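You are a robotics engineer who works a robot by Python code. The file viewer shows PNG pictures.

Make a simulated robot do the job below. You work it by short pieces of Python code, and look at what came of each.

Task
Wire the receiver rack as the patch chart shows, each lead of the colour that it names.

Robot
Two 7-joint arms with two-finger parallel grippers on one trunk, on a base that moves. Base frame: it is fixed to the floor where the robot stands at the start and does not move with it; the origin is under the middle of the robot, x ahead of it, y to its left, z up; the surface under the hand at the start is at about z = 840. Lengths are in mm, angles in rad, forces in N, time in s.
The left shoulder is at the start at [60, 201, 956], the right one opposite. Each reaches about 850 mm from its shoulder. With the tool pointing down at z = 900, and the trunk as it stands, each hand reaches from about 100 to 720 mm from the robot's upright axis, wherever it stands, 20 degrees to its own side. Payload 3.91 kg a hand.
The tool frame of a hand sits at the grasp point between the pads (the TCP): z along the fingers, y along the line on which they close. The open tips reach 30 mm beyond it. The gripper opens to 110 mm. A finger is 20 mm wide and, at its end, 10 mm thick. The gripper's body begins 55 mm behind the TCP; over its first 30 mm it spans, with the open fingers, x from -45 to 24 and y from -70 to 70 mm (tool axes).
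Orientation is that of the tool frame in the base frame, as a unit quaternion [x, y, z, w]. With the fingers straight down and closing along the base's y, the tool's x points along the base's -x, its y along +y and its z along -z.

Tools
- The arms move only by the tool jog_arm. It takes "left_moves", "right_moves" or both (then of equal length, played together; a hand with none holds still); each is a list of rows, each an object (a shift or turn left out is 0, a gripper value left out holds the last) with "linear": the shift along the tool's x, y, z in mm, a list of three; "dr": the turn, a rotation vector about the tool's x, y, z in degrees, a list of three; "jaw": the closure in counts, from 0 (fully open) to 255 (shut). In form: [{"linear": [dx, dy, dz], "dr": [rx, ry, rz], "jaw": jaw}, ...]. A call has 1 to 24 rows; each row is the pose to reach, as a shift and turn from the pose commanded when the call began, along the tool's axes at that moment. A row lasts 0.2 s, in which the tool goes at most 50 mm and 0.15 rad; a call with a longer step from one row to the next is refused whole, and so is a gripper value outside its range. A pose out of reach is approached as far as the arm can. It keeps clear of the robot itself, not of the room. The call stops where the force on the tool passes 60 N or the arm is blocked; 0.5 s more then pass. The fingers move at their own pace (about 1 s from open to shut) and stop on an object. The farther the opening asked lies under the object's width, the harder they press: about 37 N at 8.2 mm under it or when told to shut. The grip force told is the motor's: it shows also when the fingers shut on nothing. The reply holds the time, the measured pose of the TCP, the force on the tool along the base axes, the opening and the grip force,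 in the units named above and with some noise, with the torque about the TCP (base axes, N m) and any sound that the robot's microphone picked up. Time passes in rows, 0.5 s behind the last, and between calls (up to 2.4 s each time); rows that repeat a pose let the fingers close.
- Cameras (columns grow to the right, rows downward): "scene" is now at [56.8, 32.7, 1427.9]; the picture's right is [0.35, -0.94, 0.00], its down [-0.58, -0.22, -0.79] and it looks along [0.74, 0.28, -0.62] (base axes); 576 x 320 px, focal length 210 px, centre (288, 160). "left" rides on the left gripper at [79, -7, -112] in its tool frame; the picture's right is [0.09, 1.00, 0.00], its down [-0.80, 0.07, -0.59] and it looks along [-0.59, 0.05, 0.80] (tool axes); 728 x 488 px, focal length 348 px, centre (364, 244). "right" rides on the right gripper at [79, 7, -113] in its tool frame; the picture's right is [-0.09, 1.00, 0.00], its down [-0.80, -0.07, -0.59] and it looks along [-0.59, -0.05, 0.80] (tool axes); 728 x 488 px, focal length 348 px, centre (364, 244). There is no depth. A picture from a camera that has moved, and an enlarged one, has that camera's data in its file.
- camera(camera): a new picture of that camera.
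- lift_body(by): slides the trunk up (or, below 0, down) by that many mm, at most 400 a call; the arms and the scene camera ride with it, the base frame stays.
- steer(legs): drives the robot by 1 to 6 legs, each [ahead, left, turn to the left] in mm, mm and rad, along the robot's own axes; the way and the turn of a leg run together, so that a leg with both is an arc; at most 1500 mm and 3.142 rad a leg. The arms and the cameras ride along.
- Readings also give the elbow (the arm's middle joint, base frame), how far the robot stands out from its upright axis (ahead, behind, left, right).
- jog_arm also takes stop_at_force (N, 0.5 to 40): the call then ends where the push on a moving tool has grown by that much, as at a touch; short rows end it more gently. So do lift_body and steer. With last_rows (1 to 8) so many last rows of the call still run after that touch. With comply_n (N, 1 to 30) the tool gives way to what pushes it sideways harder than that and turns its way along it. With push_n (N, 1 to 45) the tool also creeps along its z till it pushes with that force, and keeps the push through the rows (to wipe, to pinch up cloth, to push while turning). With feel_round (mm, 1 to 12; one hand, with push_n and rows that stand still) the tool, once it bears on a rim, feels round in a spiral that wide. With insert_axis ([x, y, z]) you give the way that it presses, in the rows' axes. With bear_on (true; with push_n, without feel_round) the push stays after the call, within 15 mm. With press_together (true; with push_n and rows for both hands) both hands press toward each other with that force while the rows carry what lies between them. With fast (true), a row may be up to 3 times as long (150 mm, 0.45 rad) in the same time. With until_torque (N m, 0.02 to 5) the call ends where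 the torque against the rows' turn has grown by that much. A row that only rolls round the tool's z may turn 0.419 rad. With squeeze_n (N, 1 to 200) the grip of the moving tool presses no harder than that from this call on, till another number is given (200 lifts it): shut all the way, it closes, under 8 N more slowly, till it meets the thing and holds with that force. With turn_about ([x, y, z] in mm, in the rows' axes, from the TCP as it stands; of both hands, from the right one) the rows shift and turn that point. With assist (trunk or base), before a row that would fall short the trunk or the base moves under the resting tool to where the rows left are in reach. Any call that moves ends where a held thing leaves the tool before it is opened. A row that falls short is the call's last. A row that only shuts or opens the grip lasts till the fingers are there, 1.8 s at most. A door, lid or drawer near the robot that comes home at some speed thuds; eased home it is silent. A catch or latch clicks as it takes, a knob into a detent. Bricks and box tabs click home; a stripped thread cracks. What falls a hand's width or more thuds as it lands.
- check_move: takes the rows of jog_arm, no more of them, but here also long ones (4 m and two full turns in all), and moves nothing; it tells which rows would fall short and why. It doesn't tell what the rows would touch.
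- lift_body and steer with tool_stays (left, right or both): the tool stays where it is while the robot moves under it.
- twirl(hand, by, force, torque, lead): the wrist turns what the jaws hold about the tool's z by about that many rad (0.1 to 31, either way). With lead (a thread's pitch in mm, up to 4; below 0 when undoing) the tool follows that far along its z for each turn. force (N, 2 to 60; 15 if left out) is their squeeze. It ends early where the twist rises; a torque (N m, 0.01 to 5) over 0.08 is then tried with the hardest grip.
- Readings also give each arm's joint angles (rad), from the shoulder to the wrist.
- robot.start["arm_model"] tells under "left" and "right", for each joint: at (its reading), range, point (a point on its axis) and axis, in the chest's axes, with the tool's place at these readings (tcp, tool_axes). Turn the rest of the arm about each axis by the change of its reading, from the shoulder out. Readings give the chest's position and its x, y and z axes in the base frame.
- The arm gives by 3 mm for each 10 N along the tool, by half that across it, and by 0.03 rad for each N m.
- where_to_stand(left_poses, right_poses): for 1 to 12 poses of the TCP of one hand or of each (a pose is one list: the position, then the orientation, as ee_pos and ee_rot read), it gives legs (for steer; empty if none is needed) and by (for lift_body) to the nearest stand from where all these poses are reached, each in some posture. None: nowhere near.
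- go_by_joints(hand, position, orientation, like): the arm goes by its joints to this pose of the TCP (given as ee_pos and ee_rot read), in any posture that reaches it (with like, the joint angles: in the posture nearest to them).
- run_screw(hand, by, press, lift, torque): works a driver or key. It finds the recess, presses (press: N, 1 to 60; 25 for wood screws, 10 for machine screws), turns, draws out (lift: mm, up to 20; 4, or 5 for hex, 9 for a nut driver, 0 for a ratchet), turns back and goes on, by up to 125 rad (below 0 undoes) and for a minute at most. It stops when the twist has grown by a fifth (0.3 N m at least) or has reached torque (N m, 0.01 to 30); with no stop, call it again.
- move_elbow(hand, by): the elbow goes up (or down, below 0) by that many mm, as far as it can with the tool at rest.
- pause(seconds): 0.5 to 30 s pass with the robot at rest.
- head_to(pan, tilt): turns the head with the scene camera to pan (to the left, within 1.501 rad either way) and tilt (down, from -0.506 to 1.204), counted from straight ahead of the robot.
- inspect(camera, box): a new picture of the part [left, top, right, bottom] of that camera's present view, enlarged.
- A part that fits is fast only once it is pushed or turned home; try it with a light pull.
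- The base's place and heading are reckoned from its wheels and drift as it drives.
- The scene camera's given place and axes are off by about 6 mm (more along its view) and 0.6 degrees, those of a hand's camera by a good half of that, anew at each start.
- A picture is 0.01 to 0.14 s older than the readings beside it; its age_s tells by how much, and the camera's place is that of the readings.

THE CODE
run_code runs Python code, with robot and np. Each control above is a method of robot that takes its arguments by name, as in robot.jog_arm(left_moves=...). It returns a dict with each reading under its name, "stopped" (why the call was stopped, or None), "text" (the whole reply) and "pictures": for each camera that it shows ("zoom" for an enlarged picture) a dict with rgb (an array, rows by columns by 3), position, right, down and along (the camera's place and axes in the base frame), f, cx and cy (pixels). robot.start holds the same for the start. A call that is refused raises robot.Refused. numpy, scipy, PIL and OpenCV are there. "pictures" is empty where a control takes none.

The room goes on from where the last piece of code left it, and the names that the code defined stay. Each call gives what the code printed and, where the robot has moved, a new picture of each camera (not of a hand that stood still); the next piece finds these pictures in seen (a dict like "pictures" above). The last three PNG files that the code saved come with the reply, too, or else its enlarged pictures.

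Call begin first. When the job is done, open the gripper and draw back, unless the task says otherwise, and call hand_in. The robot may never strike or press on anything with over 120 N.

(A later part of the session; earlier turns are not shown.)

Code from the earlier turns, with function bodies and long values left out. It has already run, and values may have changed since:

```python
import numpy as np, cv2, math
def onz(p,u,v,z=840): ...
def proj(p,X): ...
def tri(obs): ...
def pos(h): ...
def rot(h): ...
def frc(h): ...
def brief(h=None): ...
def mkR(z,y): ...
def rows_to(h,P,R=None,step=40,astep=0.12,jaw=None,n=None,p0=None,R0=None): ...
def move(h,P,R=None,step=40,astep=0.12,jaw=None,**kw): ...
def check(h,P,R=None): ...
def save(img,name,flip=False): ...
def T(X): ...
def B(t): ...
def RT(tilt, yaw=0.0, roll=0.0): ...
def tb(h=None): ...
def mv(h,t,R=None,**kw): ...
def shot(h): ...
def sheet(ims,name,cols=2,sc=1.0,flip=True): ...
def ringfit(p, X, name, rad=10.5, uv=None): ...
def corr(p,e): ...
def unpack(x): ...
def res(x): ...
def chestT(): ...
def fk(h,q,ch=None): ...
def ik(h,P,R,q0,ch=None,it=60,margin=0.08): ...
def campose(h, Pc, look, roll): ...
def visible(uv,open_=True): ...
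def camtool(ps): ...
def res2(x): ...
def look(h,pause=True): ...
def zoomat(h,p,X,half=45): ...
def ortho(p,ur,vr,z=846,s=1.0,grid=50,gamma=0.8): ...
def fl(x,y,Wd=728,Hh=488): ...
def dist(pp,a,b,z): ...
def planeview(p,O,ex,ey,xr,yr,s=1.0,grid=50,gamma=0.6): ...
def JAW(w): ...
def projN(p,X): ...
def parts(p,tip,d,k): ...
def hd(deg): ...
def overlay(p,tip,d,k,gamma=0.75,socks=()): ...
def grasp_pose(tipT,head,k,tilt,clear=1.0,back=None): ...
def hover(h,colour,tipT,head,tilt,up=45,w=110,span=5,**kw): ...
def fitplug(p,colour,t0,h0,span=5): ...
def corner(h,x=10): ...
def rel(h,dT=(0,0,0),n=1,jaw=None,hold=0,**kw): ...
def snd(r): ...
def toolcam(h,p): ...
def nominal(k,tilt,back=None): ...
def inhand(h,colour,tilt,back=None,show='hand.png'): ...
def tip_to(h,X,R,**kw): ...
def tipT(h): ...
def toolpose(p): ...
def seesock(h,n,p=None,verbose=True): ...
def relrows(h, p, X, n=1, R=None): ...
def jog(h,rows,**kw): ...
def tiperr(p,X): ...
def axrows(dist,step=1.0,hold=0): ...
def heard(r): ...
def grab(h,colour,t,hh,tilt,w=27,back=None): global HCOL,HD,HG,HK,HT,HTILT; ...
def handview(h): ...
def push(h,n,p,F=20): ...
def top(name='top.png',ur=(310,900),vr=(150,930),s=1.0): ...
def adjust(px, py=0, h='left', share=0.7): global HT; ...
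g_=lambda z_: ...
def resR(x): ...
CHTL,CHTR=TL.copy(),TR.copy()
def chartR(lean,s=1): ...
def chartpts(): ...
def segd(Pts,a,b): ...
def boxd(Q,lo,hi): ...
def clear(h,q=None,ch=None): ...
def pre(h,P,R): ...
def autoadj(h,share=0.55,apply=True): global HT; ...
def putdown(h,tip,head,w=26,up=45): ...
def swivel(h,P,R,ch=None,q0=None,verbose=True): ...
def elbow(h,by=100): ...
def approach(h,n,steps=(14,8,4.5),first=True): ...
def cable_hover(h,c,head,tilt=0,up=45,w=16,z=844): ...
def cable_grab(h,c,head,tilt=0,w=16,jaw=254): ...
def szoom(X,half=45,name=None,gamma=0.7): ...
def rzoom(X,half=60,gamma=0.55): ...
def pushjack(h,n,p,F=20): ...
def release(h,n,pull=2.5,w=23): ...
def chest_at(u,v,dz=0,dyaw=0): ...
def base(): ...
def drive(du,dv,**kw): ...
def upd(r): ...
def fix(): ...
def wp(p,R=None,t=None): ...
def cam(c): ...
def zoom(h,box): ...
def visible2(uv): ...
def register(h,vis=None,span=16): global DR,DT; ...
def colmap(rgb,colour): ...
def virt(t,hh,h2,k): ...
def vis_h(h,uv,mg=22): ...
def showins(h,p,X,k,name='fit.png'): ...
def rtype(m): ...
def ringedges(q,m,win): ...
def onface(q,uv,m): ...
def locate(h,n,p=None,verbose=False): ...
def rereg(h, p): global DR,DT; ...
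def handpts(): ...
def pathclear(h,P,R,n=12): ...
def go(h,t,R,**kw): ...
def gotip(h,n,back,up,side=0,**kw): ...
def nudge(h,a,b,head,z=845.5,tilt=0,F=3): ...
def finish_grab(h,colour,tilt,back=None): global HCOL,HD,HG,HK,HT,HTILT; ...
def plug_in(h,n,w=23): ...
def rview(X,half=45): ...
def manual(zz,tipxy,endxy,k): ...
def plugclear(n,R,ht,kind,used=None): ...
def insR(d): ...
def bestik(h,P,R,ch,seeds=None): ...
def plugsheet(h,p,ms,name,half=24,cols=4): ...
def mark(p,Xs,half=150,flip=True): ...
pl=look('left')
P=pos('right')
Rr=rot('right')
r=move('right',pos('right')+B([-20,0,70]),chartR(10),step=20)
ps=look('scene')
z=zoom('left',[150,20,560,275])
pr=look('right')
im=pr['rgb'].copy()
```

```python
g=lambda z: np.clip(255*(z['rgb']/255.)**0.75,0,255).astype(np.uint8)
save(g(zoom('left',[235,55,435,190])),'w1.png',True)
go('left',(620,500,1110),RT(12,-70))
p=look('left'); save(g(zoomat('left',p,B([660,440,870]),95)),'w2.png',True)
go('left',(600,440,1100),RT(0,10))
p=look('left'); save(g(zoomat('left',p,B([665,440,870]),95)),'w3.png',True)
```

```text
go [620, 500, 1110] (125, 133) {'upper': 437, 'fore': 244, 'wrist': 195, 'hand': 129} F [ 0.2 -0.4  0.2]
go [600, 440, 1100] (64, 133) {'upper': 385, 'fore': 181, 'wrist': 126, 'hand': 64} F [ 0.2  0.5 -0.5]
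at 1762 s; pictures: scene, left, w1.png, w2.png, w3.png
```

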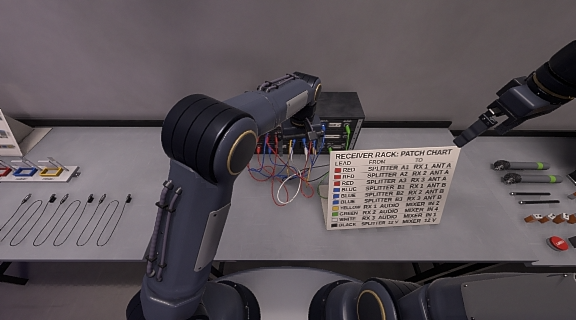

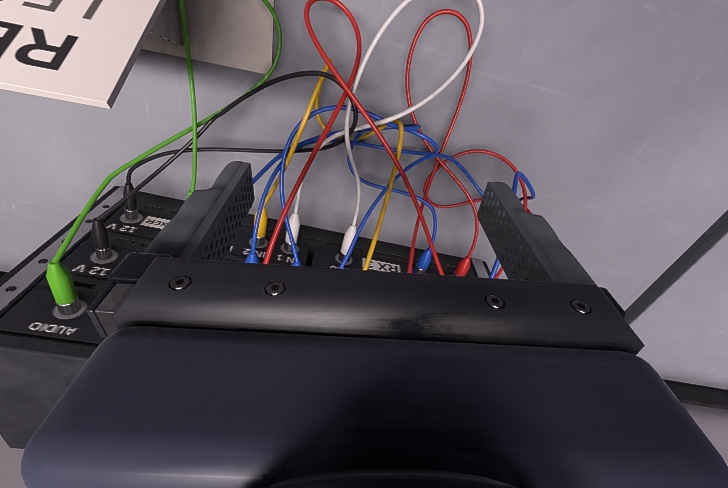

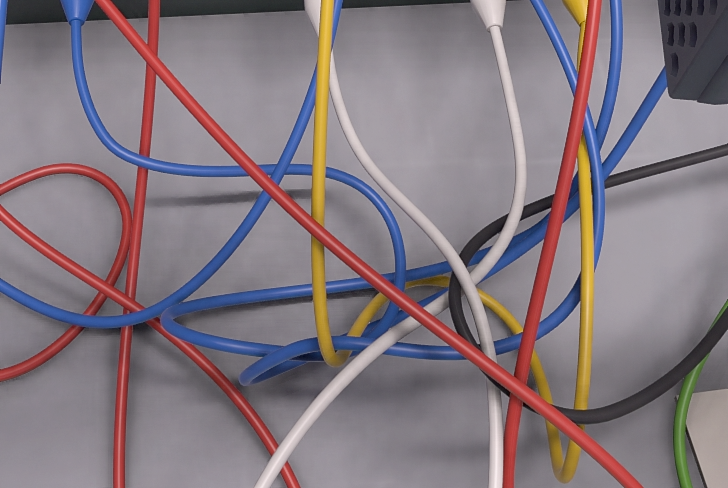

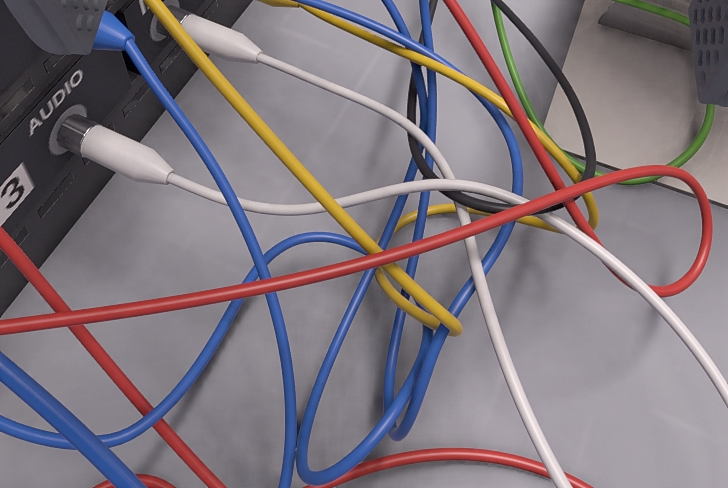

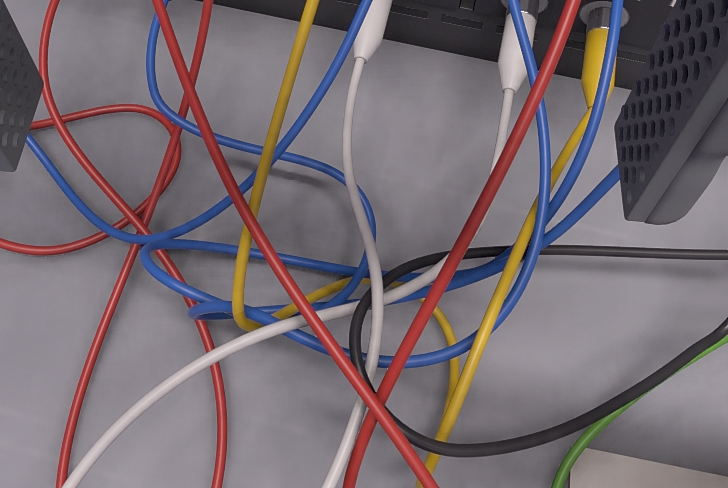

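```python
go('left',(640,470,1140),RT(0,-40))
go('left',(690,420,1130),RT(0,-95))
p=look('left'); save(g(zoomat('left',p,B([660,420,860]),62)),'w1.png',True); PA=p
go('left',(690,500,1120),RT(5,-100))
p=look('left'); save(g(zoomat('left',p,B([660,410,865]),62)),'w2.png',True); PB=p
go('left',(660,520,1130),RT(5,-60))
go('left',(560,470,1030),RT(15,-25))
p=look('left'); save(g(zoomat('left',p,B([665,400,870]),70)),'w3.png',True); PC=p
```

```text
go [640, 470, 1140] (64, 126) {'upper': 385, 'fore': 235, 'wrist': 183, 'hand': 109} F [-0.7 -0.3  0.3]
go [690, 420, 1130] (102, 75) {'upper': 298, 'fore': 217, 'wrist': 173, 'hand': 105} F [-0.6 -0.3  0.2]
go [690, 500, 1120] (105, 70) {'upper': 370, 'fore': 258, 'wrist': 213, 'hand': 156} F [ 0.3 -0.9  0. ]
go [660, 520, 1130] (151, 71) {'upper': 409, 'fore': 268, 'wrist': 223, 'hand': 155} F [ 0.5  0.4 -0.4]
go [560, 470, 1030] (67, 99) {'upper': 431, 'fore': 165, 'wrist': 126, 'hand': 69} F [0.4 0.2 0.3]
at 1772 s; pictures: scene, left, w1.png, w2.png, w3.png
```

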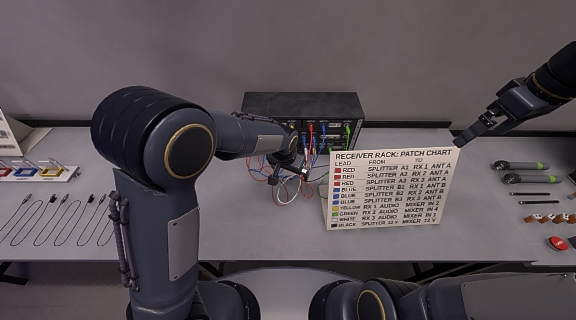

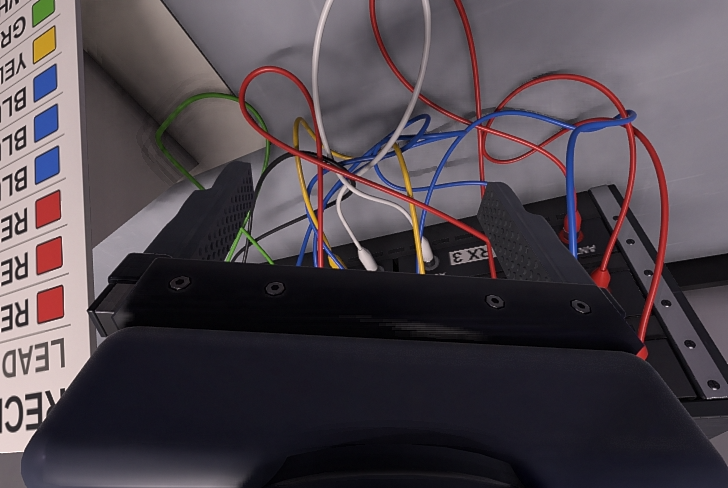

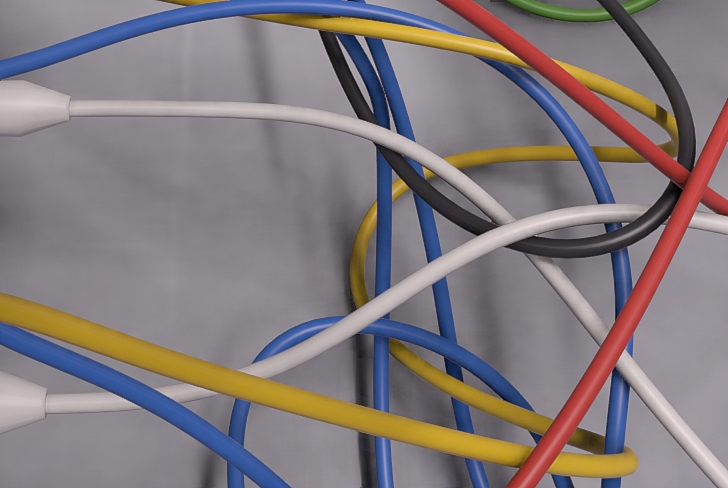

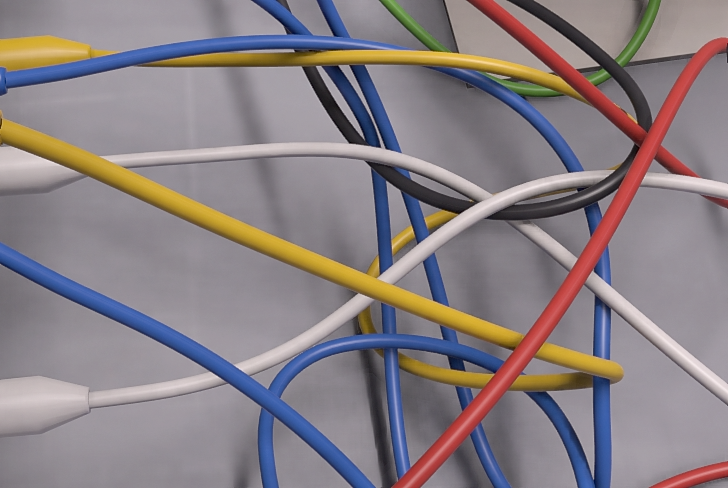

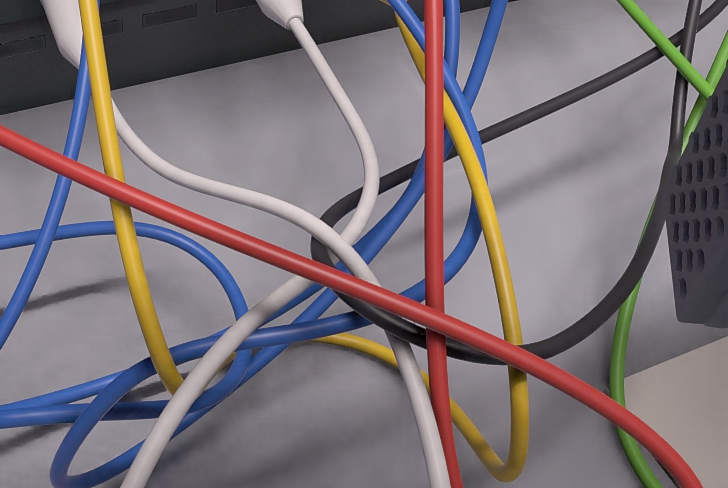

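```python
go('left',(600,520,1110),RT(5,-50))
go('left',(670,500,1120),RT(0,-95))
p=look('left'); save(g(zoomat('left',p,B([655,490,855]),75)),'w1.png',True)
go('left',(690,560,1120),RT(0,-105))
p=look('left'); save(g(zoomat('left',p,B([650,490,855]),62)),'w2.png',True)
```

```text
go [600, 520, 1110] (69, 154) {'upper': 438, 'fore': 240, 'wrist': 195, 'hand': 128} F [-0.1  0.2 -0.1]
go [670, 500, 1120] (127, 89) {'upper': 381, 'fore': 245, 'wrist': 201, 'hand': 144} F [ 0.1  0.6 -0.4]
go [690, 560, 1120] (143, 69) {'upper': 395, 'fore': 287, 'wrist': 251, 'hand': 210} F [-0.1 -0.2 -0.1]
at 1777 s; pictures: scene, left, w1.png, w2.png
```

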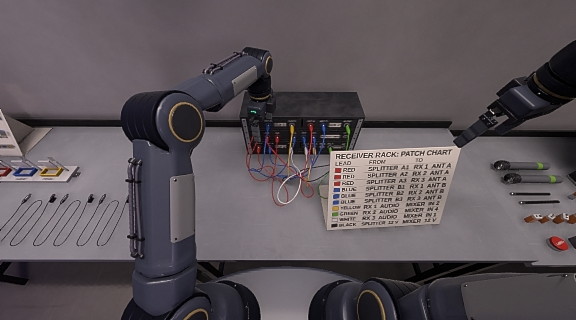

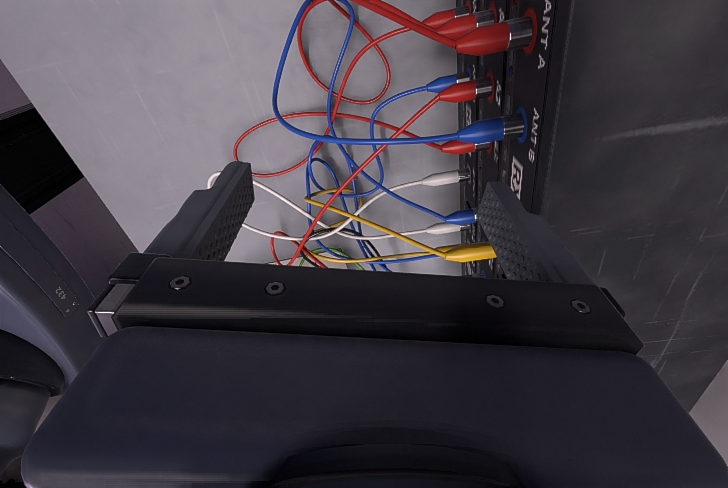

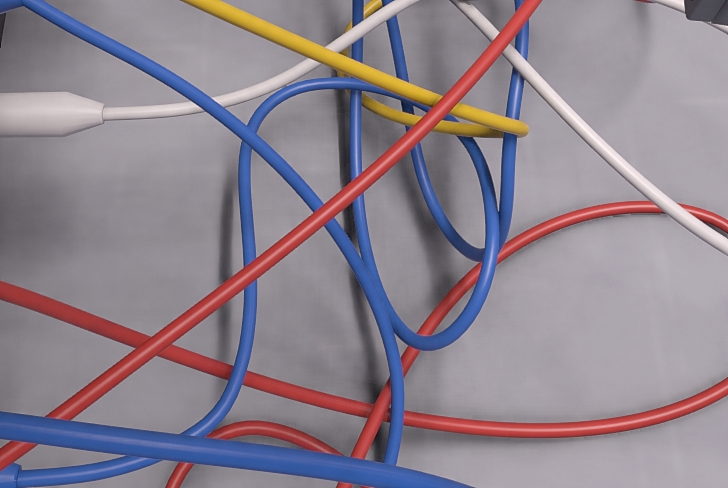

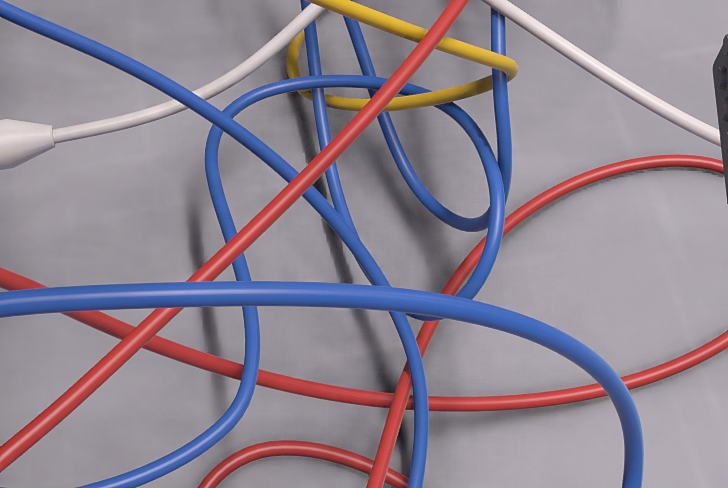

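```python
go('left',(600,620,1200),RT(10,-50))
go('left',(430,760,1280),RT(15,-25),jaw=JAW(110))
go('right',(420,60,1310),RT(10,20),jaw=JAW(110))
r=upd(robot.pause(seconds=2)); snd(r); tb('left'); tb('right')
save(g(zoom('scene',[225,85,385,215])),'s.png')
```

```text
go [600, 620, 1200] (210, 69) {'upper': 452, 'fore': 382, 'wrist': 336, 'hand': 254} F [-1.1 -0.3  0.1]
go [430, 760, 1280] (255, 186) {'upper': 454, 'fore': 569, 'wrist': 524, 'hand': 435} F [ 0.5  0.6 -0.6]
go [420, 60, 1310] (193, 379) {'upper': 317, 'fore': 414, 'wrist': 353, 'hand': 233} F [0.6 0.2 0. ]
left T [ 431.5  760.3 1281.9] z [0.233, -0.112, -0.966] y [0.427, 0.904, -0.002] F [ 0.5  0.  -0.6] w 109.7 gf 0.0 q [-0.52, -0.26, -0.3, 1.72, -0.35, 1.49, -0.27] elb [  77.9  836.7 1425.1]
right T [ 420.    60.8 1310.4] z [0.16, 0.061, -0.985] y [-0.345, 0.939, 0.002] F [ 0.4 -0.1  0.1] w 109.9 gf 0.1 q [0.05, -0.18, -0.26, 1.41, -0.27, 1.65, -0.74] elb [ 108.6  164.9 1447.3]
at 1784 s; pictures: scene, right, left, s.png
```

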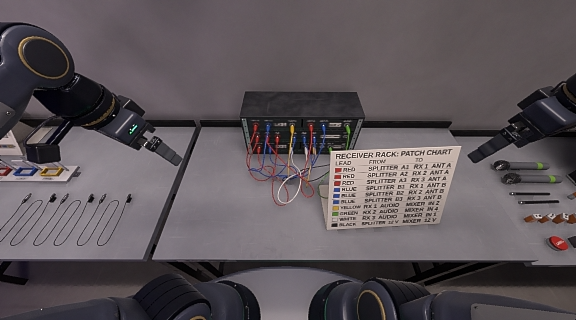

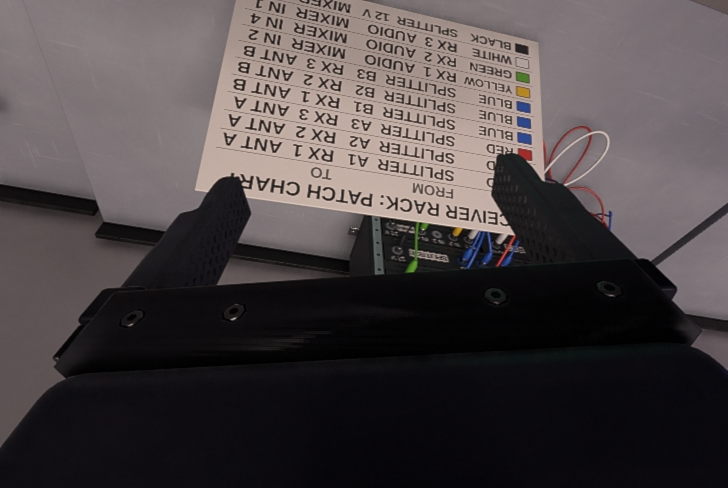

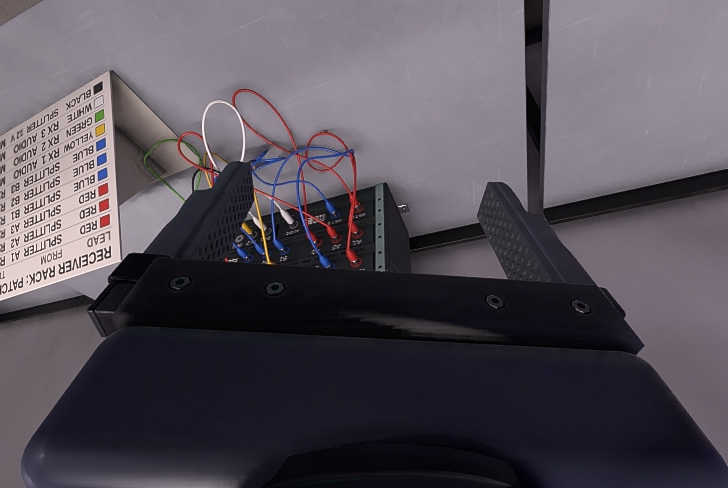

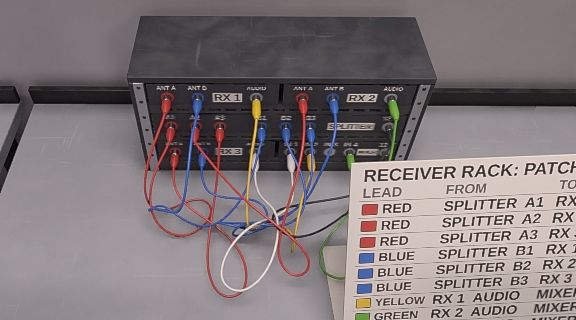

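Request:
hand_in()

```text
Handed in.
```

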